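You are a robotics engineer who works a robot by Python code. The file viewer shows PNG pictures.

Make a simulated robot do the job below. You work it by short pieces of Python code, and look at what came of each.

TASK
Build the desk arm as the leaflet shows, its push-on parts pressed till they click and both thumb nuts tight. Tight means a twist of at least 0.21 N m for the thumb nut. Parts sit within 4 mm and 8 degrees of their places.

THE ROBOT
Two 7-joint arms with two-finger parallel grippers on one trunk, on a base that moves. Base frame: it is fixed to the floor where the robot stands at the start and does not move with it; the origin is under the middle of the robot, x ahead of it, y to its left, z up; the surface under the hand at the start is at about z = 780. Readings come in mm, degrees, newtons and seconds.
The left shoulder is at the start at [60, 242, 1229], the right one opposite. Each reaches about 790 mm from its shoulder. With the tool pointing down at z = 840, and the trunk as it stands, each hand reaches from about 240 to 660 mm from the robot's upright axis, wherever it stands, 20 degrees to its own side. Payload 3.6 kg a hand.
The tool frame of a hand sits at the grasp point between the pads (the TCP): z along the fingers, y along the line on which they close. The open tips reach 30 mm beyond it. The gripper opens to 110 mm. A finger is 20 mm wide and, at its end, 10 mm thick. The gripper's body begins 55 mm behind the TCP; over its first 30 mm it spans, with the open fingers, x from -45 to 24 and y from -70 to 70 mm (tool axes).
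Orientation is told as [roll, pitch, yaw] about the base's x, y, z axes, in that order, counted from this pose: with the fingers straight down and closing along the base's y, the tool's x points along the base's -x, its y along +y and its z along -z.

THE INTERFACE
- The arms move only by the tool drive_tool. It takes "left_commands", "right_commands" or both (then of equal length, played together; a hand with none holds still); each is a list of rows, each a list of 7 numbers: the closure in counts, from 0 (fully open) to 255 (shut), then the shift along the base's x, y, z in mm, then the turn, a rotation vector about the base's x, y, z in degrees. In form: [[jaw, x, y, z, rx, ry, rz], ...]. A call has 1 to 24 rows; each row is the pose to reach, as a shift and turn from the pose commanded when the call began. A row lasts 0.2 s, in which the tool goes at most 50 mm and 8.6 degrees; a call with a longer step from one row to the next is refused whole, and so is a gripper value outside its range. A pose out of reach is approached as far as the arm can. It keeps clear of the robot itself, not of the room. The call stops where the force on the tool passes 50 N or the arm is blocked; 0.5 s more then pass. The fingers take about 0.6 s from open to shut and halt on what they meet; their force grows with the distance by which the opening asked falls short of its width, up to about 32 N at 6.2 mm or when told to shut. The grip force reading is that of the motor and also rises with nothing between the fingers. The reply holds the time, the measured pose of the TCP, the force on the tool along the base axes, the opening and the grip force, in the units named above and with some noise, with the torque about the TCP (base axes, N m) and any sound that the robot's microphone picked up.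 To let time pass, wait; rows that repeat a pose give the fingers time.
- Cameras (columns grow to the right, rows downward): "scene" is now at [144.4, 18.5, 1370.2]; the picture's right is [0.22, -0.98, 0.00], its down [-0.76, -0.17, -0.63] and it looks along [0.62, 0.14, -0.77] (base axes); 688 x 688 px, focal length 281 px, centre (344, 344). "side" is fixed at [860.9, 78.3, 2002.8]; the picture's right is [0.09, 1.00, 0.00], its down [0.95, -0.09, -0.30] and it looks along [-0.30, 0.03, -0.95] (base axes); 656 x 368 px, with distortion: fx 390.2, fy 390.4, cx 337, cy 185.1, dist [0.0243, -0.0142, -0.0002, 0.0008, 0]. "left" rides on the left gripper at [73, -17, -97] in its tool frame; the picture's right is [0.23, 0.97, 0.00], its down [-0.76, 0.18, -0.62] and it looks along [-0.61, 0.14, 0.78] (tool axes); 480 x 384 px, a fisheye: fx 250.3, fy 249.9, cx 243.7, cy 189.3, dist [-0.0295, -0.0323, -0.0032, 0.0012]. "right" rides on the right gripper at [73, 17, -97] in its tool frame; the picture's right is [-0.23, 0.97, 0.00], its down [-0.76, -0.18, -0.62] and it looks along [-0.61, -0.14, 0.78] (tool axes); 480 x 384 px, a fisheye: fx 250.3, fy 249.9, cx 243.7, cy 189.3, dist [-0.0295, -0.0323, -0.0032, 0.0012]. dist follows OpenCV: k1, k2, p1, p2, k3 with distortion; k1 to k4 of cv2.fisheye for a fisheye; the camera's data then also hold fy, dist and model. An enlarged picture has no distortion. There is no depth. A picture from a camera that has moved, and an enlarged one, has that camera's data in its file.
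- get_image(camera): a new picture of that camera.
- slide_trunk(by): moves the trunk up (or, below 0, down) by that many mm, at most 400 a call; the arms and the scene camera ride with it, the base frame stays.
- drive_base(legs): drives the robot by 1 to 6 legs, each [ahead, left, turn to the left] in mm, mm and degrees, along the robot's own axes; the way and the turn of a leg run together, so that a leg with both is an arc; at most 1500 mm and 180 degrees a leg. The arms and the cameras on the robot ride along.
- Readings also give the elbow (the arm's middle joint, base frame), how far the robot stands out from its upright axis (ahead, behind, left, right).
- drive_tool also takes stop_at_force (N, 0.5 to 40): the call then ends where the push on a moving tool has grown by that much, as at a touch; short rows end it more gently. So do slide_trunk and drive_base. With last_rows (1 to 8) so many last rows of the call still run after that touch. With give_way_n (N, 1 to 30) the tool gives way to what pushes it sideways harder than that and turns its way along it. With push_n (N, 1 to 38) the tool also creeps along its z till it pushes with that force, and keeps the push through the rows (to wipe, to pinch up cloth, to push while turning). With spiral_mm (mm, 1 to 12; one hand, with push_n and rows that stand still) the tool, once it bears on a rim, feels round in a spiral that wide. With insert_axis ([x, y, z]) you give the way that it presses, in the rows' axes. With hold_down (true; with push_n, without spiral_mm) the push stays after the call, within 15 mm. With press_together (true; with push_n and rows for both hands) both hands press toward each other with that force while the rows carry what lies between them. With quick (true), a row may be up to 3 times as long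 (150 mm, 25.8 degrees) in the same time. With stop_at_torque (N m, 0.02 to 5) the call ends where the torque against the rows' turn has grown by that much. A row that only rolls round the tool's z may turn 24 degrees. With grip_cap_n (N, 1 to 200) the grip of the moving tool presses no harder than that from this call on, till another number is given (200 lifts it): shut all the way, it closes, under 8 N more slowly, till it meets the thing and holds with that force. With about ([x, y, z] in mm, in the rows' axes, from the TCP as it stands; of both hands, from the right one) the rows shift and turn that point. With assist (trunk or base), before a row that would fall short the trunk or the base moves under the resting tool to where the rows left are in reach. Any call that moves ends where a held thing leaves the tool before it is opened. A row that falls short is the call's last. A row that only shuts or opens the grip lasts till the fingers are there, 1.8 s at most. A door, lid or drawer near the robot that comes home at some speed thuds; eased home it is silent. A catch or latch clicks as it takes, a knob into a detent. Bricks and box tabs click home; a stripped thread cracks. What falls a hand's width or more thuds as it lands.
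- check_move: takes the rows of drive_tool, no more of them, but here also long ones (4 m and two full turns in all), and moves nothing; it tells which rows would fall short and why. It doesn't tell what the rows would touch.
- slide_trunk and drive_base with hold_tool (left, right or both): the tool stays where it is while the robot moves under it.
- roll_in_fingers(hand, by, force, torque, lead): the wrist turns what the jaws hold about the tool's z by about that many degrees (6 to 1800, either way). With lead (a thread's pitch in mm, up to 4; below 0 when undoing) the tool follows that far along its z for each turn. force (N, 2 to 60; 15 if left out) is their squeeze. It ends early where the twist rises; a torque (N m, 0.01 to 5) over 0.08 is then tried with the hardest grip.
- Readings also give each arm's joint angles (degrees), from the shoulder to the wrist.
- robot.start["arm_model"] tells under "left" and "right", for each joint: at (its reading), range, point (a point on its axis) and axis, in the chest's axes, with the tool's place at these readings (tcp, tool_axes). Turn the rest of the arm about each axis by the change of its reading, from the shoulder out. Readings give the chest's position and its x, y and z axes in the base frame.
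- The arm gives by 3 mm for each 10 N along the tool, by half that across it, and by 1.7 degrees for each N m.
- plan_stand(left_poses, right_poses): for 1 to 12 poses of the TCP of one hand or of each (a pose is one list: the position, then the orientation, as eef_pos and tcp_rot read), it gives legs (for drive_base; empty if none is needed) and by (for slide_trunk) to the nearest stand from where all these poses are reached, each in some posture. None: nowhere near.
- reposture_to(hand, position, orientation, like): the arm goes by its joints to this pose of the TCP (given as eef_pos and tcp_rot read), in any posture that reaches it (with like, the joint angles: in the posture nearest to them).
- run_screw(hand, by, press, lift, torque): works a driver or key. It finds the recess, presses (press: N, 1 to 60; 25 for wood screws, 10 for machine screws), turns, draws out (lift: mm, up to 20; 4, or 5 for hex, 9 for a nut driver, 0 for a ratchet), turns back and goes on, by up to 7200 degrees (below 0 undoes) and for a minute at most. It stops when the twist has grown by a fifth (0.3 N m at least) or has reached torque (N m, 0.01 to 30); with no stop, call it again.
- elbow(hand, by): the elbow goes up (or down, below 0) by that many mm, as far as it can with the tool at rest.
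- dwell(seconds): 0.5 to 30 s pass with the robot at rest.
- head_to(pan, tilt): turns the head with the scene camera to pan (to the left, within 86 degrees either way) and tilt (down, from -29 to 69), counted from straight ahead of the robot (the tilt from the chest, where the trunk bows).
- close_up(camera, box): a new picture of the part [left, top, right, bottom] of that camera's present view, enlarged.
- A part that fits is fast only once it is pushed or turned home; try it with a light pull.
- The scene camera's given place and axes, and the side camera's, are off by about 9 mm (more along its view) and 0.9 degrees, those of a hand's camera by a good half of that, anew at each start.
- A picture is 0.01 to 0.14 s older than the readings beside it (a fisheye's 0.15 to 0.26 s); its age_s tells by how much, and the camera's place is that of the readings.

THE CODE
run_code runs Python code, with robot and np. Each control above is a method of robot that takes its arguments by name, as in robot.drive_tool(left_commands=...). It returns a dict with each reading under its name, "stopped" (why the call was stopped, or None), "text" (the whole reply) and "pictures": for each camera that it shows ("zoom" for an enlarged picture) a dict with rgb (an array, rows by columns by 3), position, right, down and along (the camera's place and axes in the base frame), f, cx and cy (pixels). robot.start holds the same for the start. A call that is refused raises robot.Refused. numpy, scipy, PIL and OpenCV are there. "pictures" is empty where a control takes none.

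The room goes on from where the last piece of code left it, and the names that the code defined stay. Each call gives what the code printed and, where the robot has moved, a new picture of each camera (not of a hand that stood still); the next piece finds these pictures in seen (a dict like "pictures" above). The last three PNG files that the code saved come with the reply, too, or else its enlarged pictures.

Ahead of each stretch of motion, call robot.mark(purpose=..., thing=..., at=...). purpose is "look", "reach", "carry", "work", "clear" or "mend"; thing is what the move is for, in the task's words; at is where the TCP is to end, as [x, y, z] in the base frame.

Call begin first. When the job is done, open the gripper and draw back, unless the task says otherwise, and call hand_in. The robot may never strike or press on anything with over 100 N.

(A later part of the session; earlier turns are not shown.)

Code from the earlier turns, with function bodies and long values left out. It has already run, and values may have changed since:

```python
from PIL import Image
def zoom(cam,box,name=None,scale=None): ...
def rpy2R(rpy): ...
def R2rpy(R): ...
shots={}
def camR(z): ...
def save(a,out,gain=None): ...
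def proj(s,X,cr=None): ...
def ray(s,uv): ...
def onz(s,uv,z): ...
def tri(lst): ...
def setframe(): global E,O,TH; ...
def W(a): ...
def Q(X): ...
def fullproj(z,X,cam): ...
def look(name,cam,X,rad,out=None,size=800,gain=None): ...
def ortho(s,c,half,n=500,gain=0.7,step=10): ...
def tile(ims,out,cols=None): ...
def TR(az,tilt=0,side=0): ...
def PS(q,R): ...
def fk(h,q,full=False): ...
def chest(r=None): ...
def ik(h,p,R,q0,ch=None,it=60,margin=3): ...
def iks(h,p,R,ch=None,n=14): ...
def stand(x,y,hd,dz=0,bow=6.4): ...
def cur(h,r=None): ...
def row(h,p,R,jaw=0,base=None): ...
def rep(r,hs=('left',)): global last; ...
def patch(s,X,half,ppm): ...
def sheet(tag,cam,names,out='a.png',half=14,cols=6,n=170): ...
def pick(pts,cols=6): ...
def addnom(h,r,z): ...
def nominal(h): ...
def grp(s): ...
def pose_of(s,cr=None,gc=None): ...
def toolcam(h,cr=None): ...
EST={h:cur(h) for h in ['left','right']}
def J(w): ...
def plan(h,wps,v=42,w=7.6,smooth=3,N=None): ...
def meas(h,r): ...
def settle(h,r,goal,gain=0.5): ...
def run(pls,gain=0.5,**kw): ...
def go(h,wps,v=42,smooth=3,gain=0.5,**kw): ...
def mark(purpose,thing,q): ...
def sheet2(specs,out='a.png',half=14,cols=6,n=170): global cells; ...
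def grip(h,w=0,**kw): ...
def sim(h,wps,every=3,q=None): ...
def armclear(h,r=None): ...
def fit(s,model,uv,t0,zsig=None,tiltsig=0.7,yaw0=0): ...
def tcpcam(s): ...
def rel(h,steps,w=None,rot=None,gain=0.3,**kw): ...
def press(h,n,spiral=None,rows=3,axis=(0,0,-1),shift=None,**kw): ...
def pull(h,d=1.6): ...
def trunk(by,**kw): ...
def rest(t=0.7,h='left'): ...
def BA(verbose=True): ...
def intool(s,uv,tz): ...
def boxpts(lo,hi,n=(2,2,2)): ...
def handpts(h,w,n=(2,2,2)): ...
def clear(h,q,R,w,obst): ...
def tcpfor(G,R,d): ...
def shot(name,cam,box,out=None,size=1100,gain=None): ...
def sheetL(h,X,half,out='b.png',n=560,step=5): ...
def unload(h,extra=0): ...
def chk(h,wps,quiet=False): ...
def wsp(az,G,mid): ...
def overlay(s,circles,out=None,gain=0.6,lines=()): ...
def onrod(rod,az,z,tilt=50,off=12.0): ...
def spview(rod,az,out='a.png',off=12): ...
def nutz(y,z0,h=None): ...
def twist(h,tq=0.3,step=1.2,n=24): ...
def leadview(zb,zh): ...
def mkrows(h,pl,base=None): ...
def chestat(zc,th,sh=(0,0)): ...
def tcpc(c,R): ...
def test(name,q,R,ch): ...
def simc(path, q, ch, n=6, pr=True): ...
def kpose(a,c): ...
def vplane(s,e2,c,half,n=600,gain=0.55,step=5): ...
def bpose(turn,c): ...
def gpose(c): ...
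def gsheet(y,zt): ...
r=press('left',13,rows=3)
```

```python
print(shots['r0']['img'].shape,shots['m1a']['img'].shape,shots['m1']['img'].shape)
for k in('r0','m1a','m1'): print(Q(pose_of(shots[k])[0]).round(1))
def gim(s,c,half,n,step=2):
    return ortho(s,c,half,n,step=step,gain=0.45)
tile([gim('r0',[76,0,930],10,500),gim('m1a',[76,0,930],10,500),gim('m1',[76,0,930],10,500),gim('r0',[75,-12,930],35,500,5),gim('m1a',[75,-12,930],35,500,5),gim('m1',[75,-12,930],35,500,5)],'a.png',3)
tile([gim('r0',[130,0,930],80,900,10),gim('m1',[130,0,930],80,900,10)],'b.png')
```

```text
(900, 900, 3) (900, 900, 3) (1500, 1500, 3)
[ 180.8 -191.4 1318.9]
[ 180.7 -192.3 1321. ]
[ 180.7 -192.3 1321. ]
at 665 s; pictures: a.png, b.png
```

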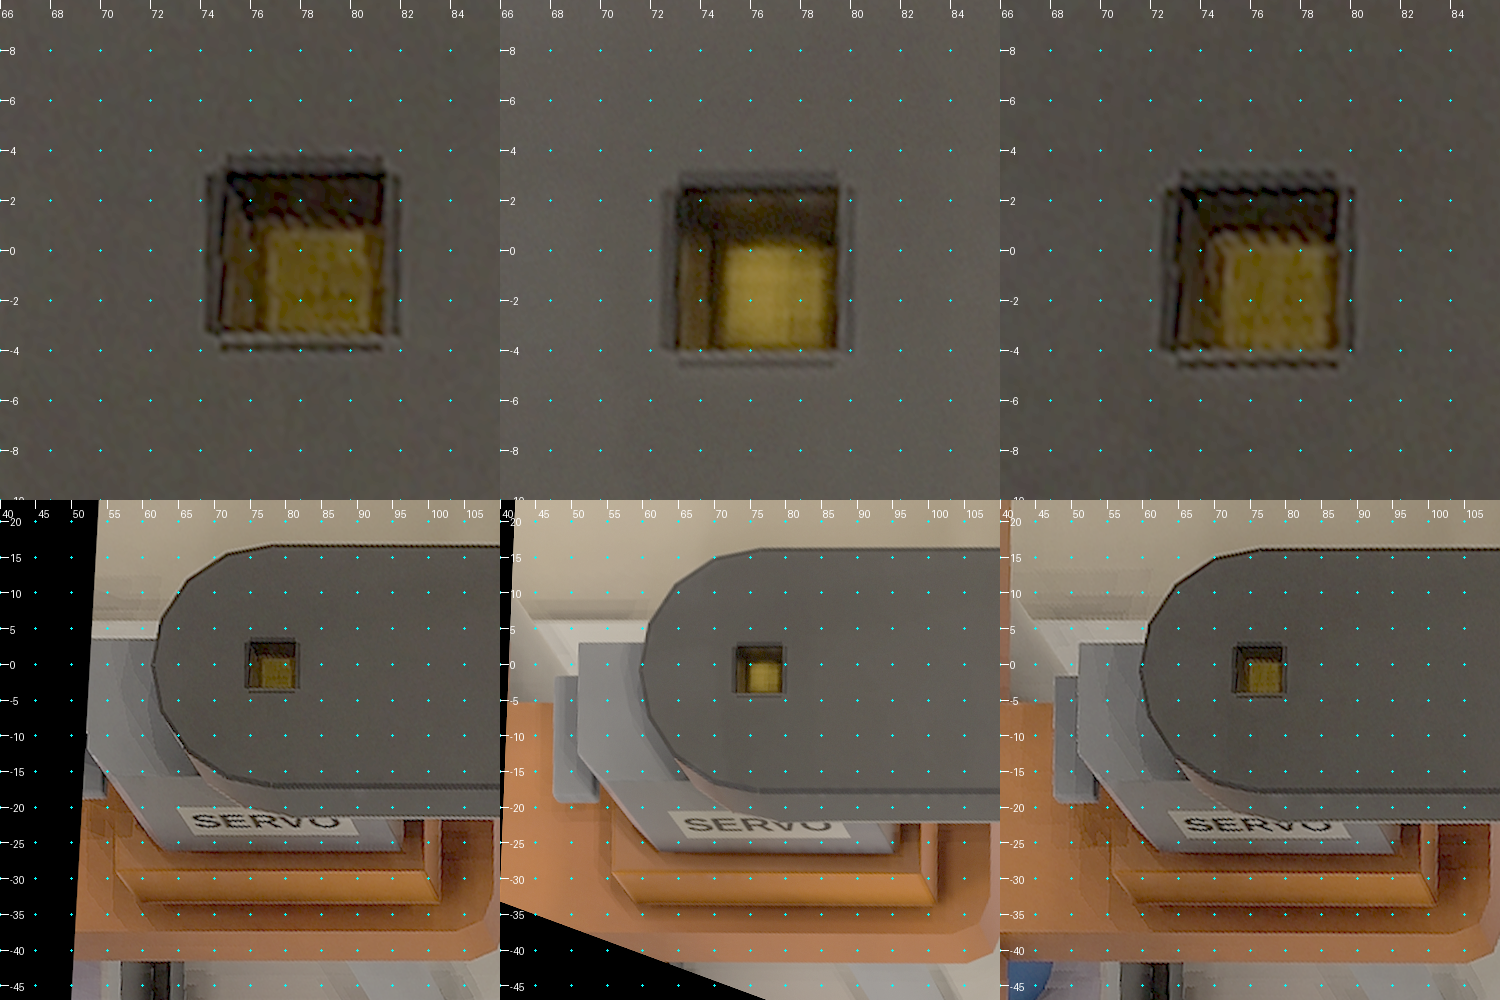

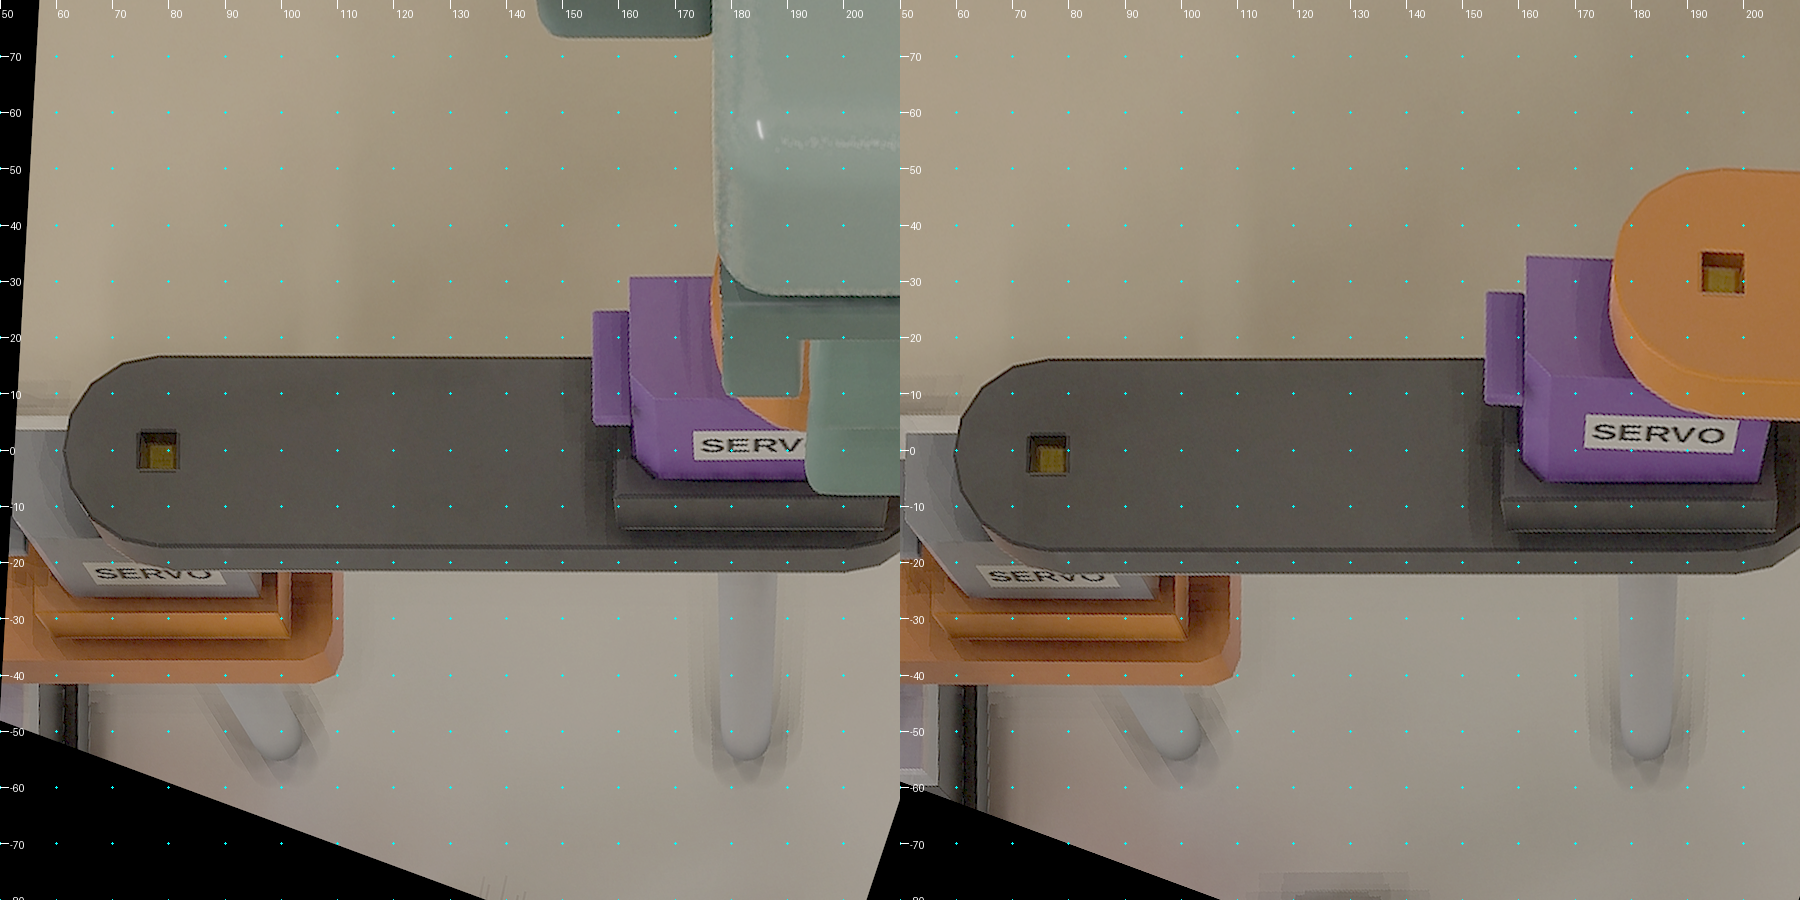

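```python
mark('mend','green finger',Q(EST['left'][0])+[0,0,3])
r=robot.drive_tool(left_commands=[[255,0,0,v,0,0,0] for v in(1.5,3,4,5,5.5,5.5,5.5)]); settle('left',r,None); rep(r,('left',)); print([l for l in r['text'].split('\n') if 'left_mean' in l or 'heard' in l])
look('sc','scene',W([180,0,955]),45,size=700); look('m2','scene',W([306,15,985]),35,'b.png',size=700)
tile([vplane('sc',-10,[182,950],30)],'a.png')
```

```text
left Q [ 304.5   27.4 1010.9] az 90.0 z [ 0.01 -0.   -1.  ] F [0.9 0.1 0.6] T [-0.02 -0.01 -0.03] w 20.9 g 31.9 j [  96   20  -83  107 -130  118   80]
  >> None | left joints allow a turn about the tool's z of: [260.0, -110.0]
['left_mean force: [0.79, -1.15, 0.33]']
at 667 s; pictures: scene, side, b.png, a.png
```

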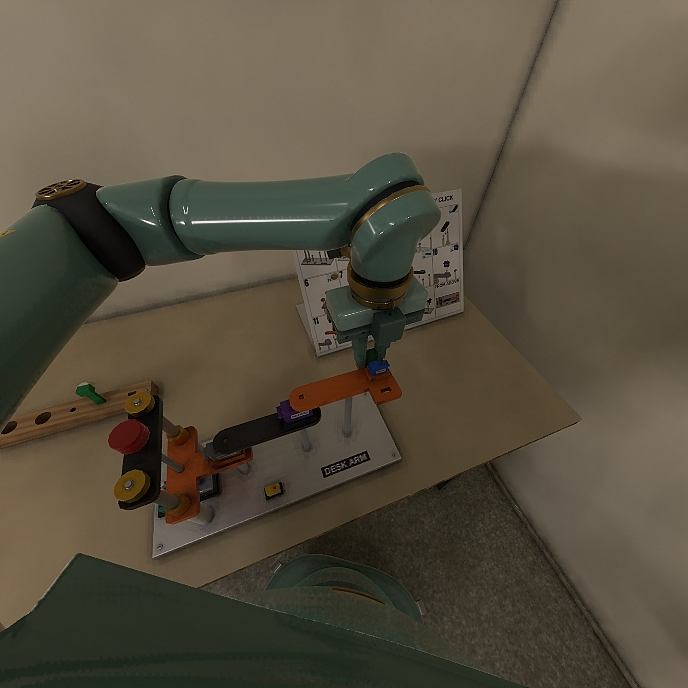

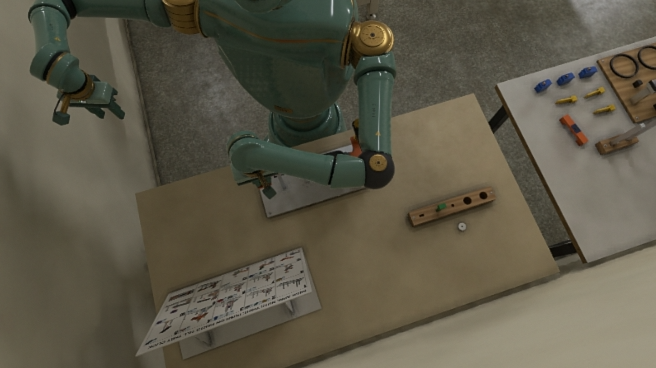

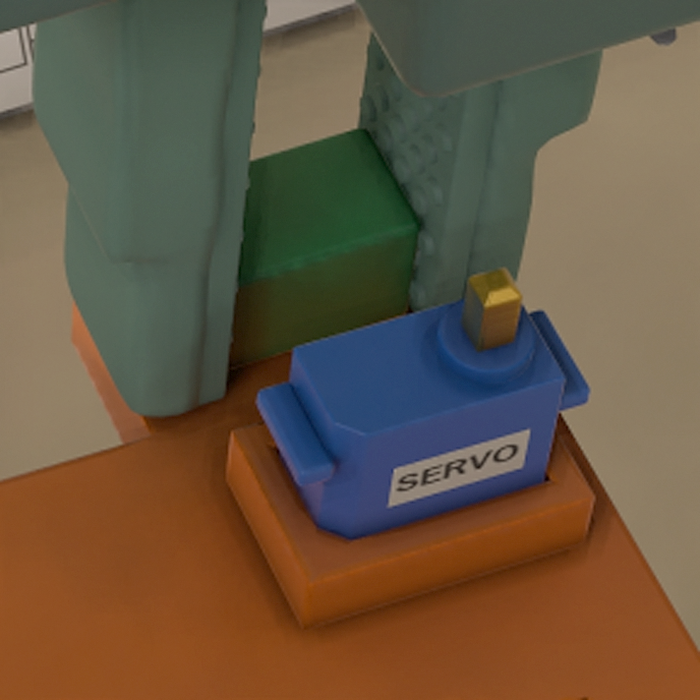

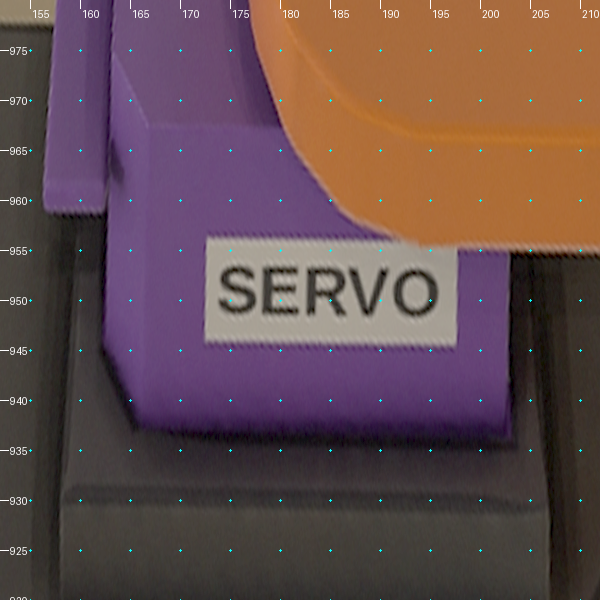

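```python
p0=Q(EST['left'][0])
mark('clear','green finger',p0+[0,0,105]); grip('left',36)
trunk(105)
w19=[([240,15,1080],TR(45),38),([165,0,1025],TR(0),40)]
if chk('left',w19):
    mark('mend','purple servo',[165,0,981])
    go('left',w19); armclear('left'); rest(0.8)
    look('held','left',W([175,0,965]),45,'a.png',size=700); tc=Q(tcpcam('held')[0]); print('tcp',tc.round(1))
    look('sc','scene',W([180,0,955]),45,size=700)
    tile([ortho('held',[175,0,966],30,500,step=5),ortho('held',[175,0,978],30,500,step=5),vplane('sc',-10,[182,950],30,500)],'b.png')
    look('m2','scene',W([306,15,985]),45,'c.png',size=700)
```

```text
err [ 0.3  0.2 -0.3] [-0.1  0.1 -0. ]
left Q [ 304.8   27.7 1010.6] az 90.0 z [ 0. -0. -1.] F [ 0.3  0.1 -0.2] T [-0.    0.03  0.01] w 36.1 g 0.5 j [  96   20  -83  107 -130  118   80]
  >> None | left joints allow a turn about the tool's z of: [260.0, -110.0]
left Q [ 306.5   27.4 1115.4] az 90.0 z [ 0. -0. -1.] F [-0.1 -0.3  0.2] T [-0.    0.04 -0.03] w 35.6 g 0.1 j [  99   19  -91  101 -120  108   79]
right Q [ 628.1 -238.7 1205.1] az 69.8 z [-0.  0. -1.] F [ 0.3 -0.6 -0.4] T [-0.02 -0.01  0.03] w 41.8 g 0.1 j [  95   76  -70  116 -134  140  -25]
chest [ 125. -324. 1286.] bow 4.3 shoulder [ -69. -178. 1285.]
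left 14 rows: every row is in reach
   err [-2.   1.1  0.5] [ 0.3 -0.3 -0.3]
left Q [ 163.     1.1 1025.5] az -0.3 z [ 0.01  0.01 -1.  ] F [1.1 0.2 0.4] T [-0.   -0.02 -0.02] w 39.9 g 0.0 j [  99   39 -110  132 -125   89    9]
  >> None | left joints allow a turn about the tool's z of: [190.0, -190.0]
elbow [ -83.  136. 1295.] wrist [ 161.   -0. 1218.] forearm axis to rods [265. 251.]
   err [-0.9  0.5  0.3] [ 0.  -0.1  0. ]
left Q [ 163.1    1.1 1025.6] az -0.1 z [ 0.01  0.   -1.  ] F [-0.4  0.4  0.4] T [-0.01 -0.01  0.  ] w 39.9 g 0.0 j [  99   39 -110  132 -125   89    9]
tcp [ 163.5    0.9 1025.5]
at 674 s; pictures: scene, right, left, side, a.png, b.png, c.png
```

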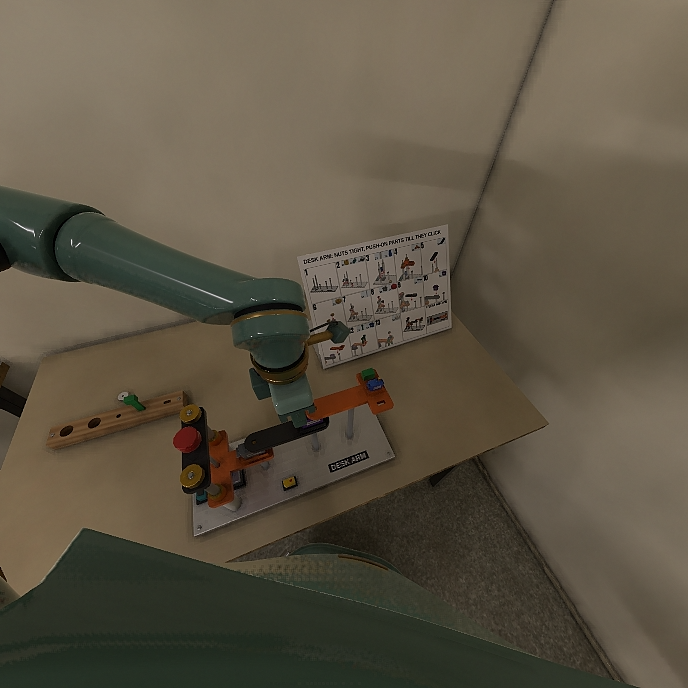

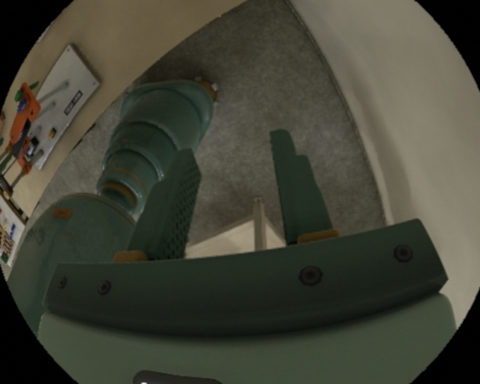

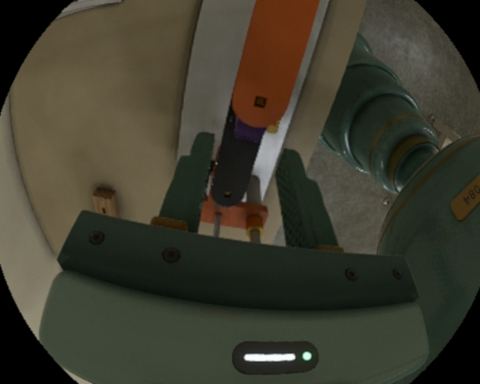

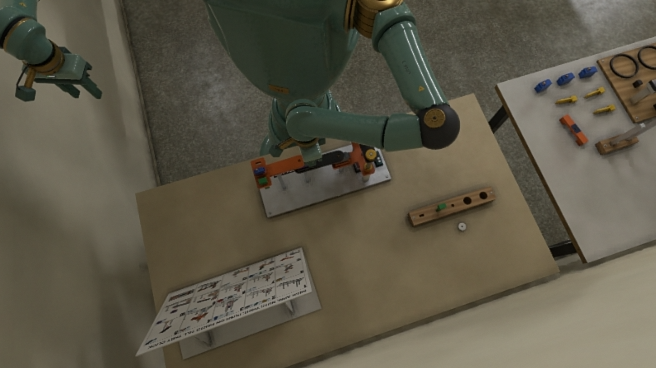

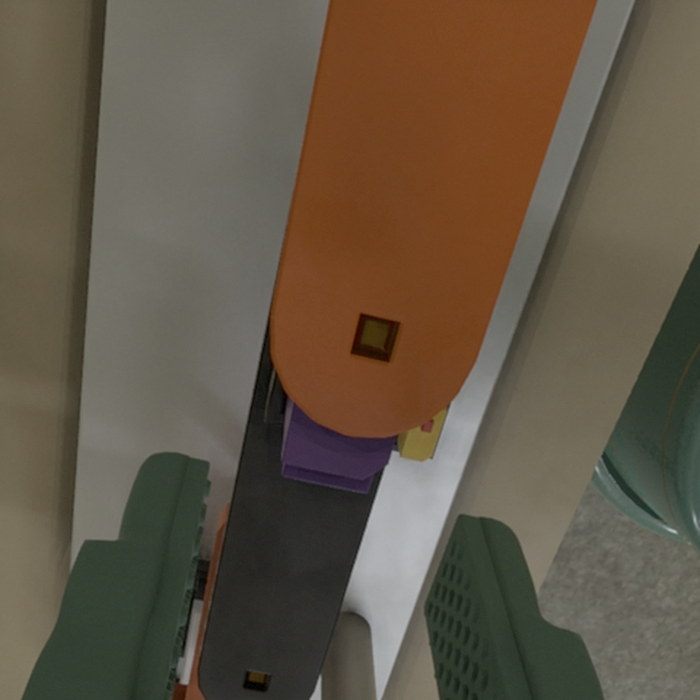

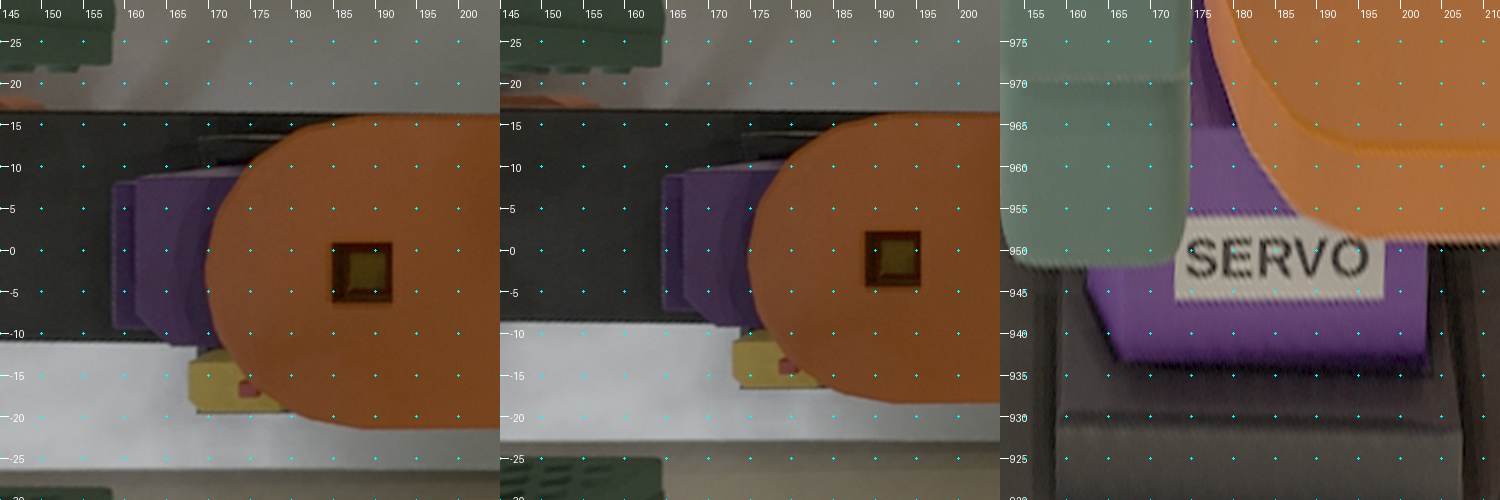

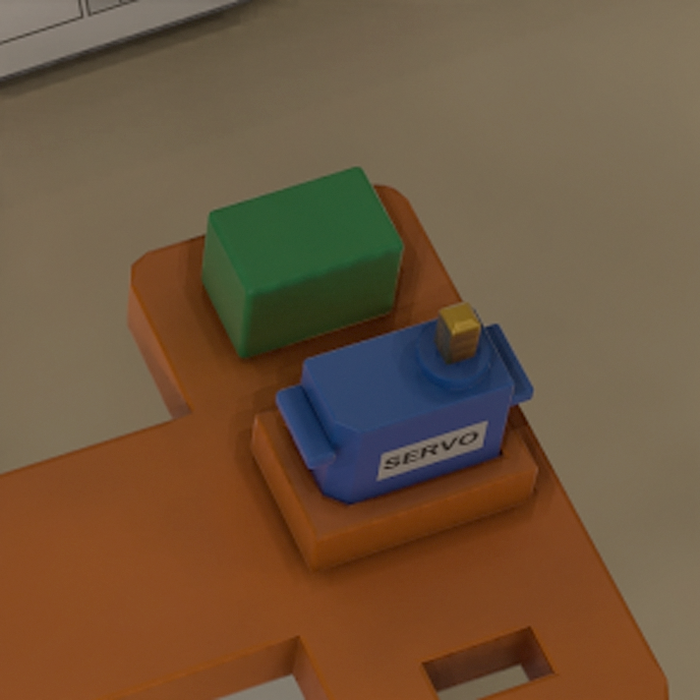

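```python
go('left',[([165.3,-0.8,995],TR(0),36,18),([165.3,-1.0,980.5],TR(0),32,7)]); rest(0.5)
r=grip('left',0)
look('held','left',W([175,0,965]),35,'a.png',size=600)
```

```text
err [ 0.1 -1.6 -0.6] [-0.2  0.3  0.1]
left Q [165.4  -2.6 979.9] az 0.1 z [-0.01 -0.   -1.  ] F [-0.1 -0.4 -0.5] T [-0.01  0.01  0.03] w 31.9 g 0.1 j [  93   37 -113  128 -130   86   11]
  >> None | left joints allow a turn about the tool's z of: [200.0, -190.0]
   err [ 0.  -0.8 -0.3] [-0.1  0.1  0.1]
left Q [165.4  -2.6 979.9] az 0.2 z [-0.01 -0.   -1.  ] F [0.3 0.8 0.6] T [ 0.03  0.   -0.03] w 31.9 g 0.1 j [  93   37 -113  128 -130   86   11]
   err [0.2 0.1 1.2] [-0.   0.1 -0. ]
left Q [165.6  -2.1 981.2] az 0.1 z [-0.01 -0.   -1.  ] F [0.4 1.1 0.5] T [-0.01  0.   -0.06] w 19.2 g 32.3 j [  93   37 -113  128 -130   86   11]
  >> None | left joints allow a turn about the tool's z of: [200.0, -190.0]
at 677 s; pictures: scene, left, side, a.png
```

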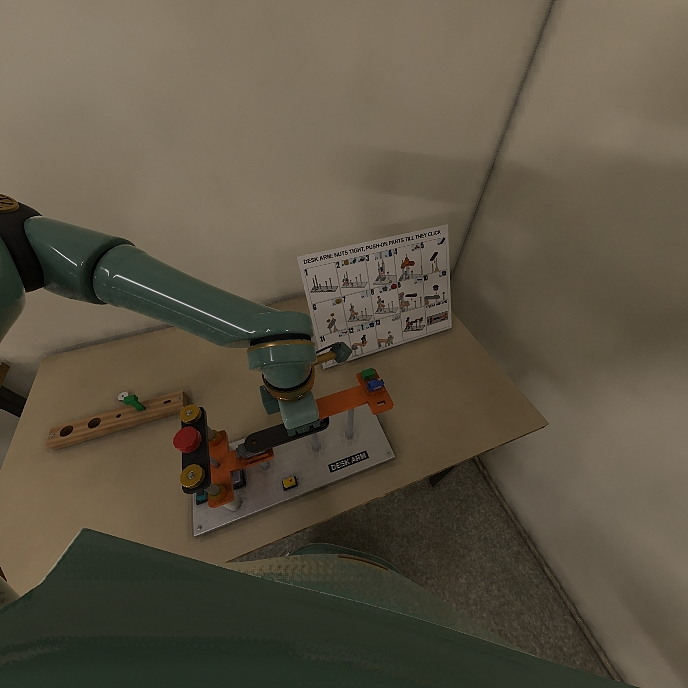

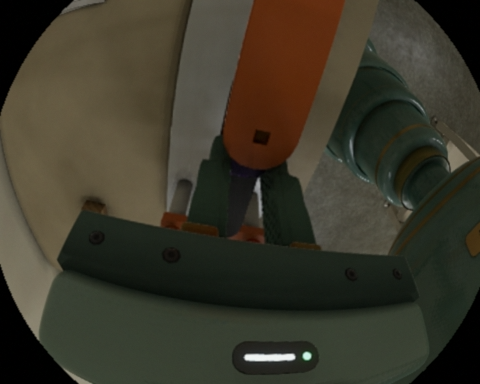

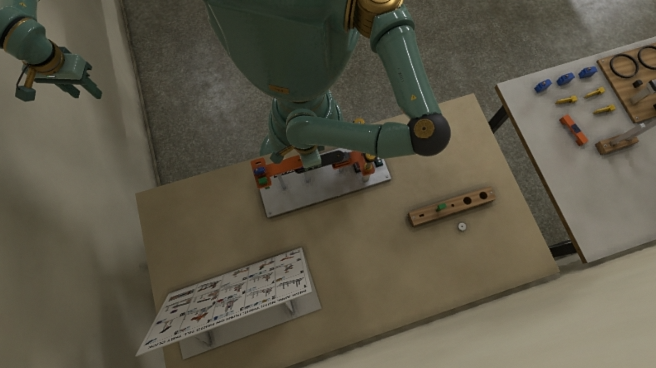

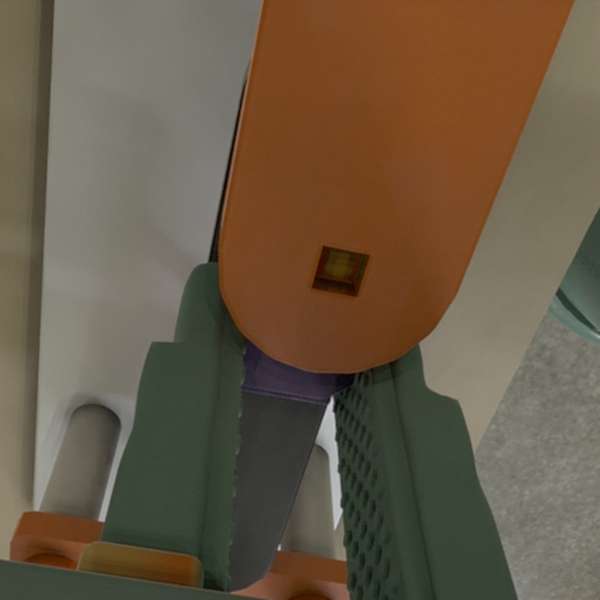

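```python
r=rel('left',[[0.2,0.9,0],[0.4,1.8,0]])
r=press('left',14,rows=3); print([l for l in r['text'].split('\n') if 'left_mean' in l or 'heard' in l])
```

```text
err [ 0.1 -1.9  0.7] [-0.2  0.  -0. ]
left Q [166.   -2.3 981.1] az 0.1 z [-0.01 -0.01 -1.  ] F [ 0.4 -1.8 -0.6] T [-0.08 -0.05 -0.09] w 19.2 g 31.4 j [  93   37 -113  128 -130   86   11]
  >> None | left joints allow a turn about the tool's z of: [200.0, -190.0]
left Q [165.4  -1.7 980.2] az 0.2 z [ 0.01 -0.01 -1.  ] F [-1.8 -1.6 14. ] T [-0.07 -0.25 -0.08] w 19.2 g 32.6 j [  93   38 -113  128 -131   85   11]
  >> None | left joints allow a turn about the tool's z of: [200.0, -190.0] / heard: snap
['left_mean force: [-0.81, 1.99, 9.31]', 'heard: snap']
at 678 s; pictures: scene, side
```

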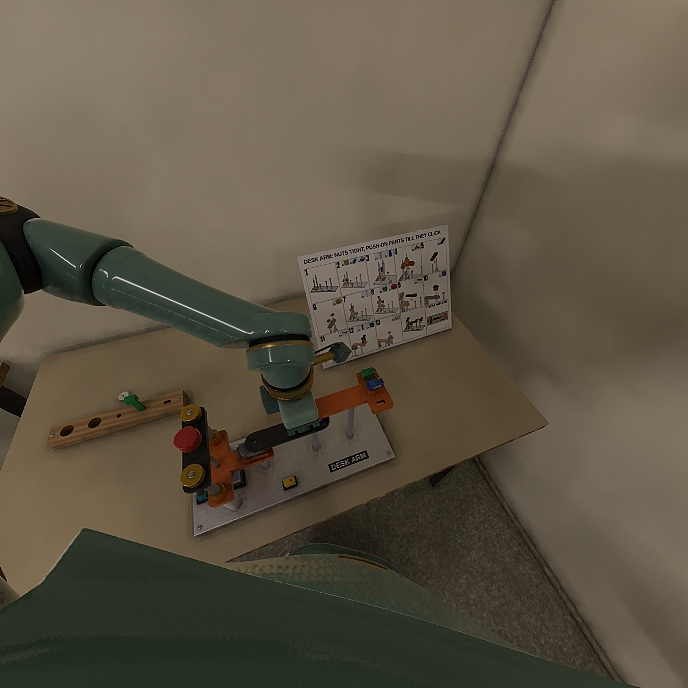

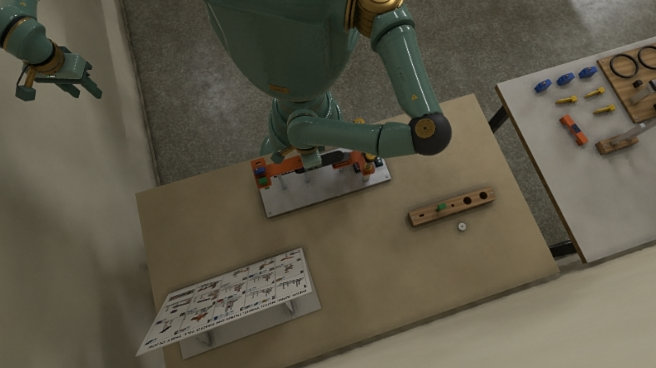

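```python
look('r0','scene',W([75,0,910]),45,size=800)
mark('mend','grey servo',Q(EST['left'][0])+[0,0,9])
r=robot.drive_tool(left_commands=[[255,0,0,v,0,0,0] for v in(2,4,5,5.7,6.4,7.1,7.8,8.5,8.5,8.5,8.5)]); settle('left',r,None); rep(r,('left',)); print([l for l in r['text'].split('\n') if 'left_mean' in l or 'heard' in l])
look('r1','scene',W([75,0,910]),45,size=800)
tile([vplane('r0',-10,[72,905],32,700),vplane('r1',-10,[72,905],32,700)],'a.png')
```

```text
left Q [166.5  -1.3 982.2] az 0.1 z [-0.01 -0.   -1.  ] F [-0.8  0.3  0. ] T [-0.02 -0.02 -0.02] w 18.9 g 32.3 j [  93   37 -113  128 -130   86   11]
  >> None | left joints allow a turn about the tool's z of: [200.0, -190.0]
['left_mean force: [-0.2, -0.09, -0.09]']
at 681 s; pictures: scene, side, a.png
```

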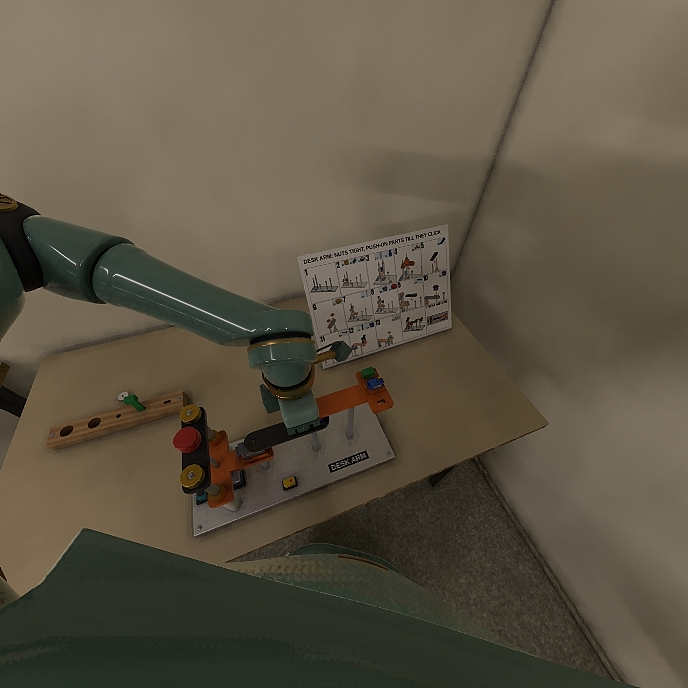

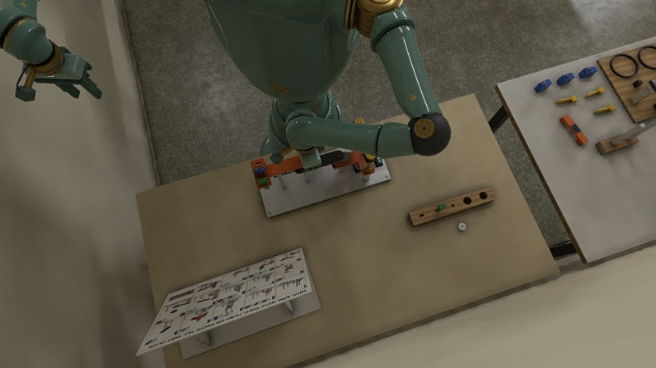

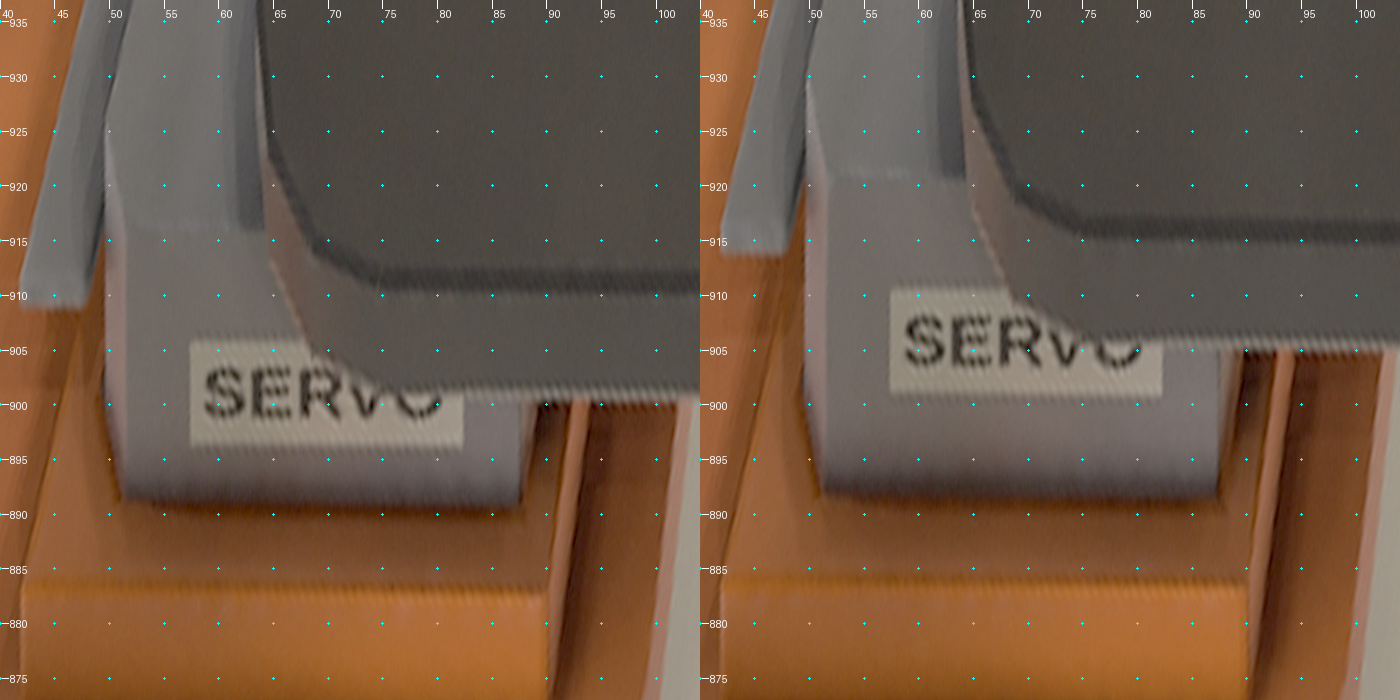

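```python
r=rel('left',[[0,0.3,v] for v in(1.2,2.5,3.8,5,5,5)]); print([l for l in r['text'].split('\n') if 'left_mean' in l or 'heard' in l])
look('r1','scene',W([75,0,910]),45,size=800); look('m1','scene',W([190,0,950]),150,'b.png',size=1200)
tile([vplane('r1',-10,[72,905],32,600)],'a.png')
```

```text
err [-0.2  0.5  0.7] [0. 0. 0.]
left Q [166.3  -0.5 987.9] az 0.1 z [-0.01 -0.   -1.  ] F [ 0.3  0.6 -2.4] T [0.01 0.04 0.  ] w 18.9 g 32.0 j [  94   37 -113  128 -130   86   10]
  >> None | left joints allow a turn about the tool's z of: [200.0, -190.0]
['left_mean force: [0.27, -0.12, -1.81]']
at 682 s; pictures: scene, left, side, b.png, a.png
```

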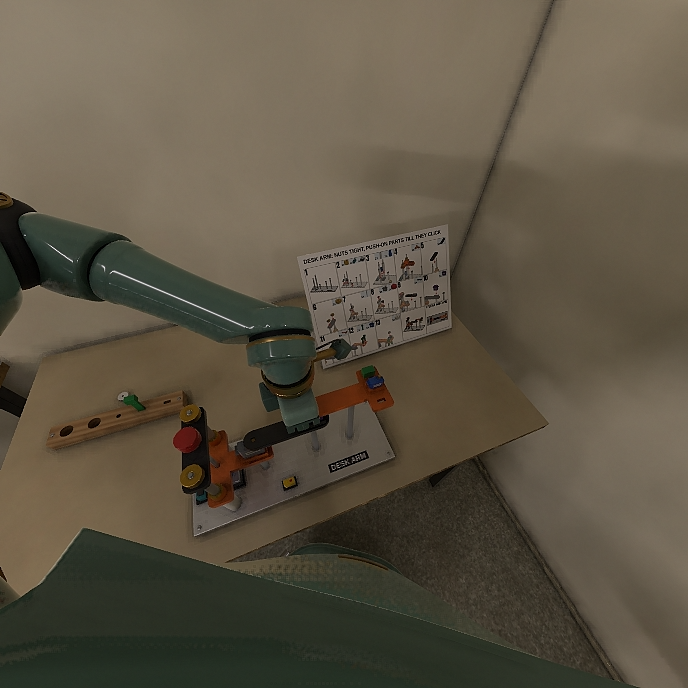

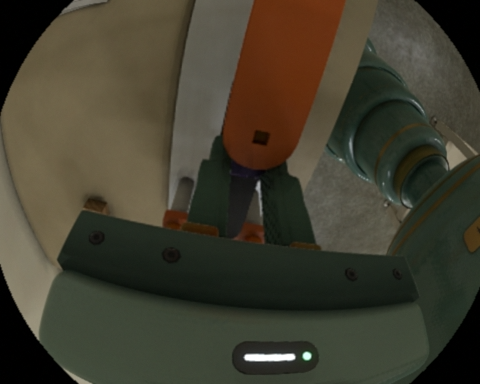

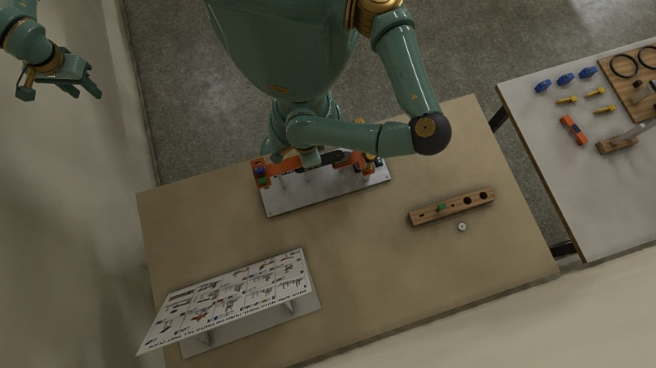

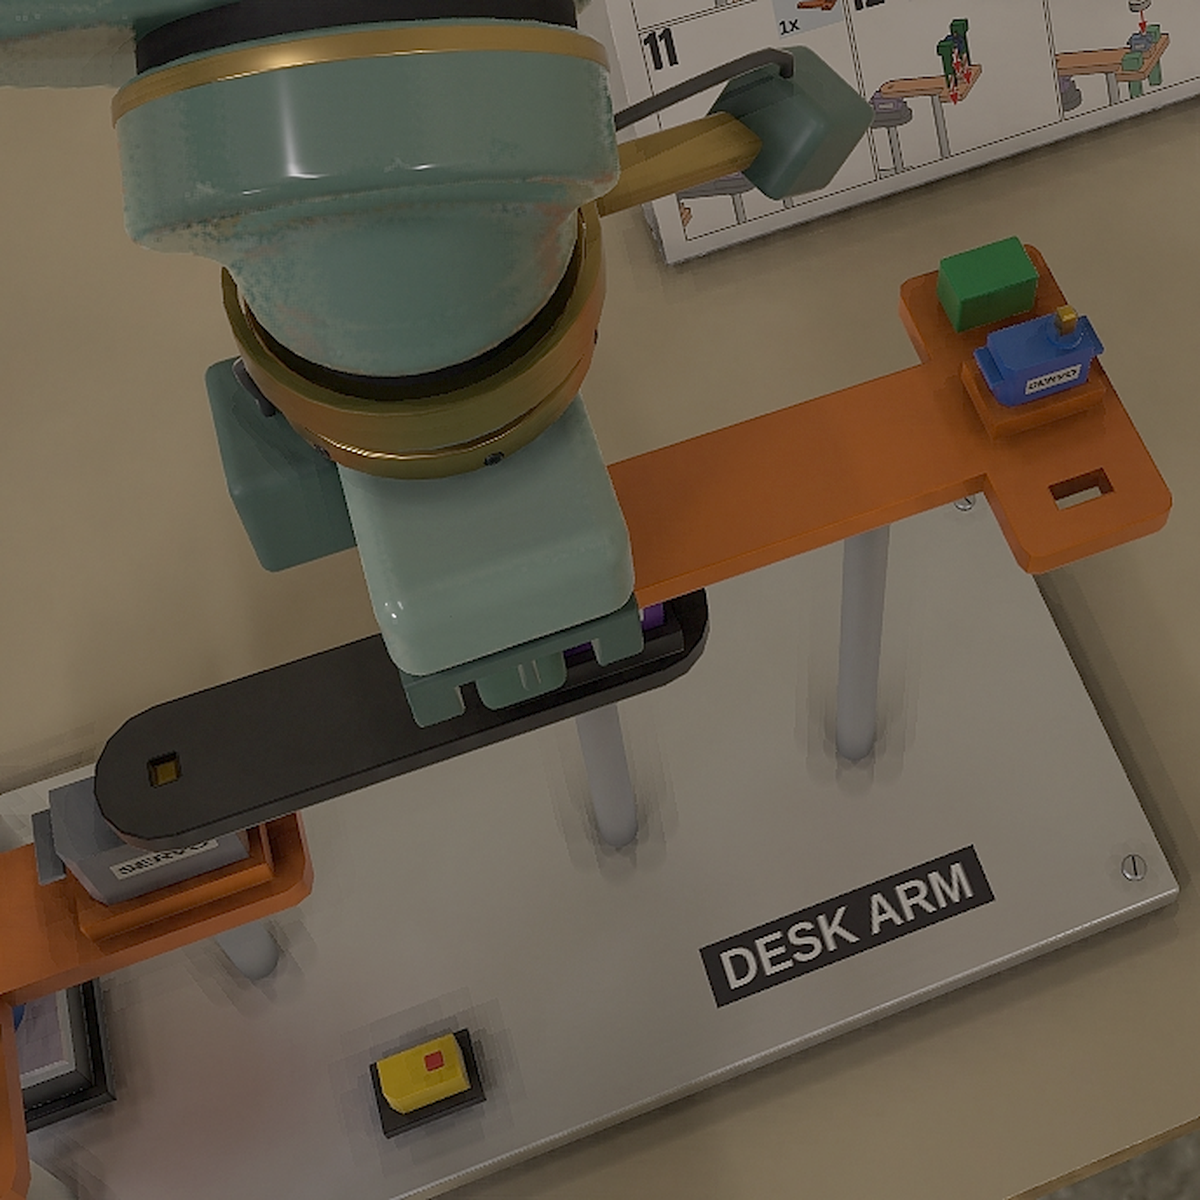

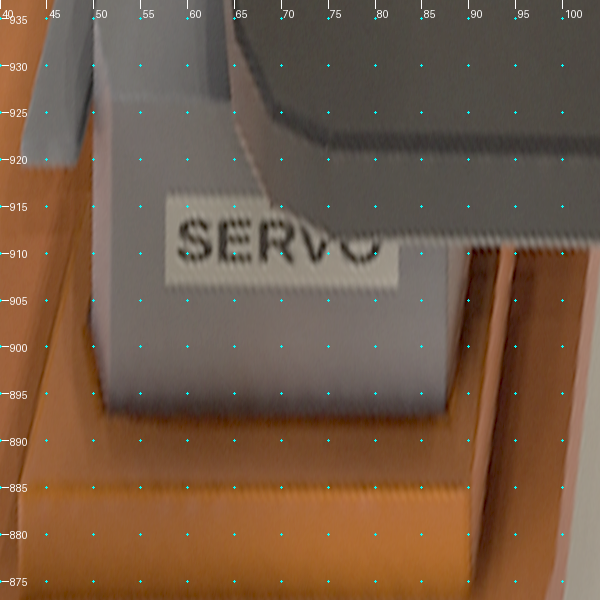

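```python
r=rel('left',[[0,0.1,-v] for v in(1.5,3,4.5,5.5,6.3,7,7.6,8.1)],stop_at_force=4.5)
Rg=TR(-180,5); Pg=np.array([47.5,0,918])-30*(E@Rg[:,2]); print(Pg)
p0=Q(EST['left'][0])
w20=[(p0+[-2,0,36],TR(0),34,22),([130,10,1025],TR(-50,3),25),([95,8,1010],TR(-125,8),8),([66,0,985],TR(-180,9),1),(Pg+[0,0,14],Rg,1,14)]
chk('left',w20+[(Pg,Rg,1)]); q=sim('left',w20+[(Pg,Rg,1)],4)
OBf={'knob':(0,0,17,1021),'nutA':(0,50,15,1003),'nutB':(0,-50,15,1003),'studA':(0,50,4,1011),'studB':(0,-50,4,1011),'bar0':(0,0,18,989),'bar1':(0,25,18,989),'bar2':(0,-25,18,989),'link':(78,0,17,930),'link2':(100,0,17,930),'purple':(175,0,18,979)}
for p_,R_,j_ in plan('left',w20+[(Pg,Rg,1)])[3::2]:
    c=clear('left',Q(p_),R_,10,OBf)
    if c: print(Q(p_).round(),c)
print(clear('left',Pg,Rg,1,OBf))
```

```text
err [-0.6  0.9 -0.2] [ 0.  -0.1  0.1]
left Q [165.8   0.2 979.1] az 0.2 z [-0. -0. -1.] F [-0.2 -0.1  1.2] T [ 0.03 -0.14 -0.01] w 18.9 g 32.0 j [  93   37 -113  128 -130   85   11]
  >> None | left joints allow a turn about the tool's z of: [200.0, -190.0]
[ 50.11   0.   947.89]
left 30 rows: every row is in reach
0 [166.  -0. 986.] [  94.   38. -113.  128. -130.   86.   10.] e0.000 [ -72.  134. 1271.]
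4 [ 152.    3. 1019.] [ 101.   42. -114.  132. -124.   85.   -8.] e0.000 [ -94.  133. 1300.]
8 [ 132.    9. 1024.] [ 106.   46. -119.  135. -120.   80.  -40.] e0.000 [-120.  128. 1317.]
12 [ 117.    9. 1019.] [ 109.   47. -124.  134. -116.   76.  -72.] e0.000 [-128.  125. 1327.]
16 [ 103.    8. 1013.] [ 112.   46. -129.  134. -112.   74. -104.] e0.001 [-126.  124. 1337.]
20 [  88.    6. 1004.] [ 114.   44. -134.  135. -112.   72. -131.] e0.001 [-115.  124. 1347.]
24 [ 72.   2. 991.] [ 116.   39. -141.  137. -117.   70. -153.] e0.000 [ -95.  124. 1357.]
28 [ 52.   0. 955.] [ 111.   42. -146.  139. -132.   66. -159.] e0.000 [-110.  128. 1331.]
29 [ 50.   0. 948.] [ 110.   43. -146.  138. -134.   66. -158.] e0.000 [-113.  128. 1324.]
[ 157.    2. 1017.] {'f-1/purple': 8.2, 'f1/purple': 8.2}
[ 147.    5. 1020.] {'f-1/purple': 11.3, 'f1/purple': 11.8}
[ 137.    8. 1023.] {'f-1/purple': 15.4}
[ 128.   10. 1024.] {'f-1/purple': 19.1}
[ 56.  -0. 966.] {'f-1/link': 5.1, 'f1/link': 5.1}
[ 50.   0. 948.] {'body/knob': 15.3, 'body/nutA': 16.5, 'body/nutB': 16.5, 'f-1/bar0': 19.9, 'f-1/link': 3.2, 'g-1/link': 7.1, 'f1/bar0': 19.9, 'f1/link': 3.2, 'g1/link': 7.1}
{'body/knob': 15.3, 'body/nutA': 16.5, 'body/nutB': 16.5, 'f-1/bar0': 19.5, 'f-1/link': 2.5, 'g-1/link': 7.0, 'f1/bar0': 19.5, 'f1/link': 2.5, 'g1/link': 7.0}
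at 684 s; pictures: scene, left, side
```

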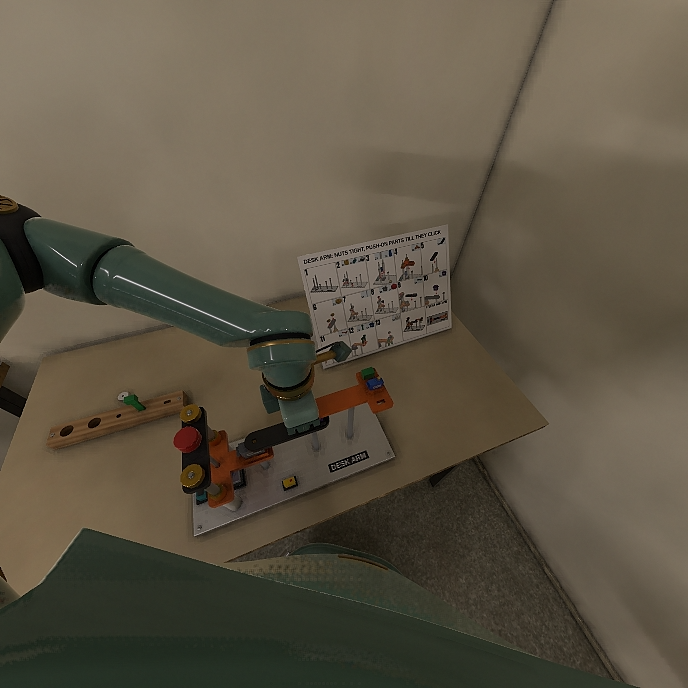

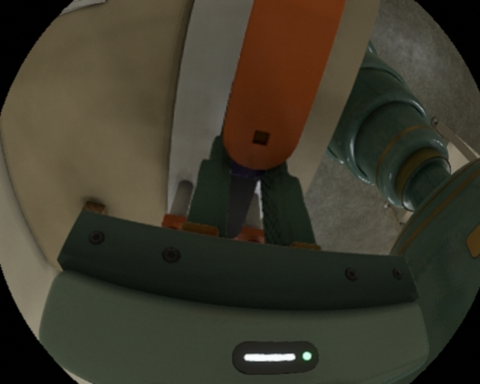

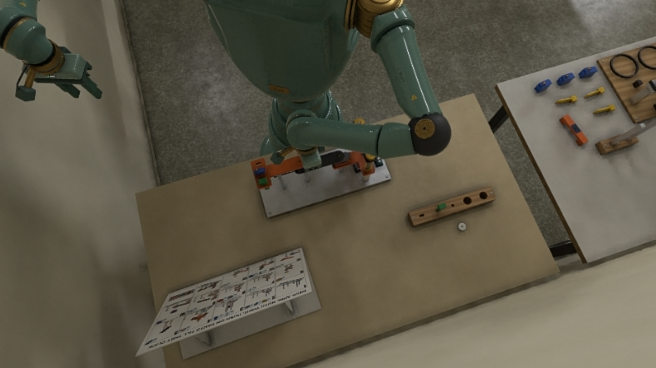

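```python
mark('mend','grey servo',Pg)
grip('left',34)
w20=[(p0+[-2,0,38],TR(0),34,22),([130,10,1027],TR(-50,3),25),([95,8,1010],TR(-125,8),8),([64,0,990],TR(-180,9),1),(Pg+[0,0,20],Rg,1,12)]
r=go('left',w20); armclear('left'); rest(0.7)
look('held','left',W([52,0,925]),35,'a.png',size=800,gain=0.7); print('tcp',Q(tcpcam('held')[0]).round(1))
look('sc','scene',W([55,0,925]),50,'c.png',size=800,gain=0.7)
tile([ortho('held',[55,0,930],28,560,step=5),ortho('held',[55,0,917.5],28,560,step=5)],'b.png')
```

```text
err [-0.1  1.  -0.5] [ 0.  -0.1  0.1]
left Q [166.2   0.5 978.7] az 0.2 z [-0. -0. -1.] F [-0.   0.7 -0.6] T [-0.   -0.01  0.  ] w 34.0 g 0.1 j [  93   37 -113  128 -130   85   11]
  >> None | left joints allow a turn about the tool's z of: [200.0, -190.0]
   err [-0.9 -0.4  0.2] [-0.2 -0.1 -0.1]
left Q [ 109.7    8.4 1017.8] az 268.3 z [-0.01 -0.1  -0.99] F [ 0.6 -0.4 -0.7] T [0.   0.05 0.  ] w 16.1 g 0.0 j [ 109   47 -125  134 -115   75  -87]
  >> None | left joints allow a turn about the tool's z of: [90.0, -300.0]
   err [1.7 0.9 1.2] [-0.2  0.1  0.1]
left Q [ 51.9   0.9 969.1] az 180.1 z [-0.09 -0.   -1.  ] F [-0.3 -0.4  0. ] T [0.01 0.01 0.01] w 0.2 g 25.1 j [ 110   47 -141  140 -132   72 -164]
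  >> None | left joints allow a turn about the tool's z of: [10.0, -360.0]
elbow [-133.  126. 1325.] wrist [  68.    1. 1158.] forearm axis to rods [174. 173.]
   err [1.  0.4 0.8] [-0.   0.2  0.1]
left Q [ 51.9   0.9 969.3] az 180.2 z [-0.09 -0.   -1.  ] F [-1.1 -0.6 -0.6] T [0.   0.02 0.01] w 0.2 g 25.7 j [ 110   47 -141  140 -132   72 -164]
tcp [ 51.6   0.7 969. ]
at 692 s; pictures: scene, left, side, a.png, c.png, b.png
```

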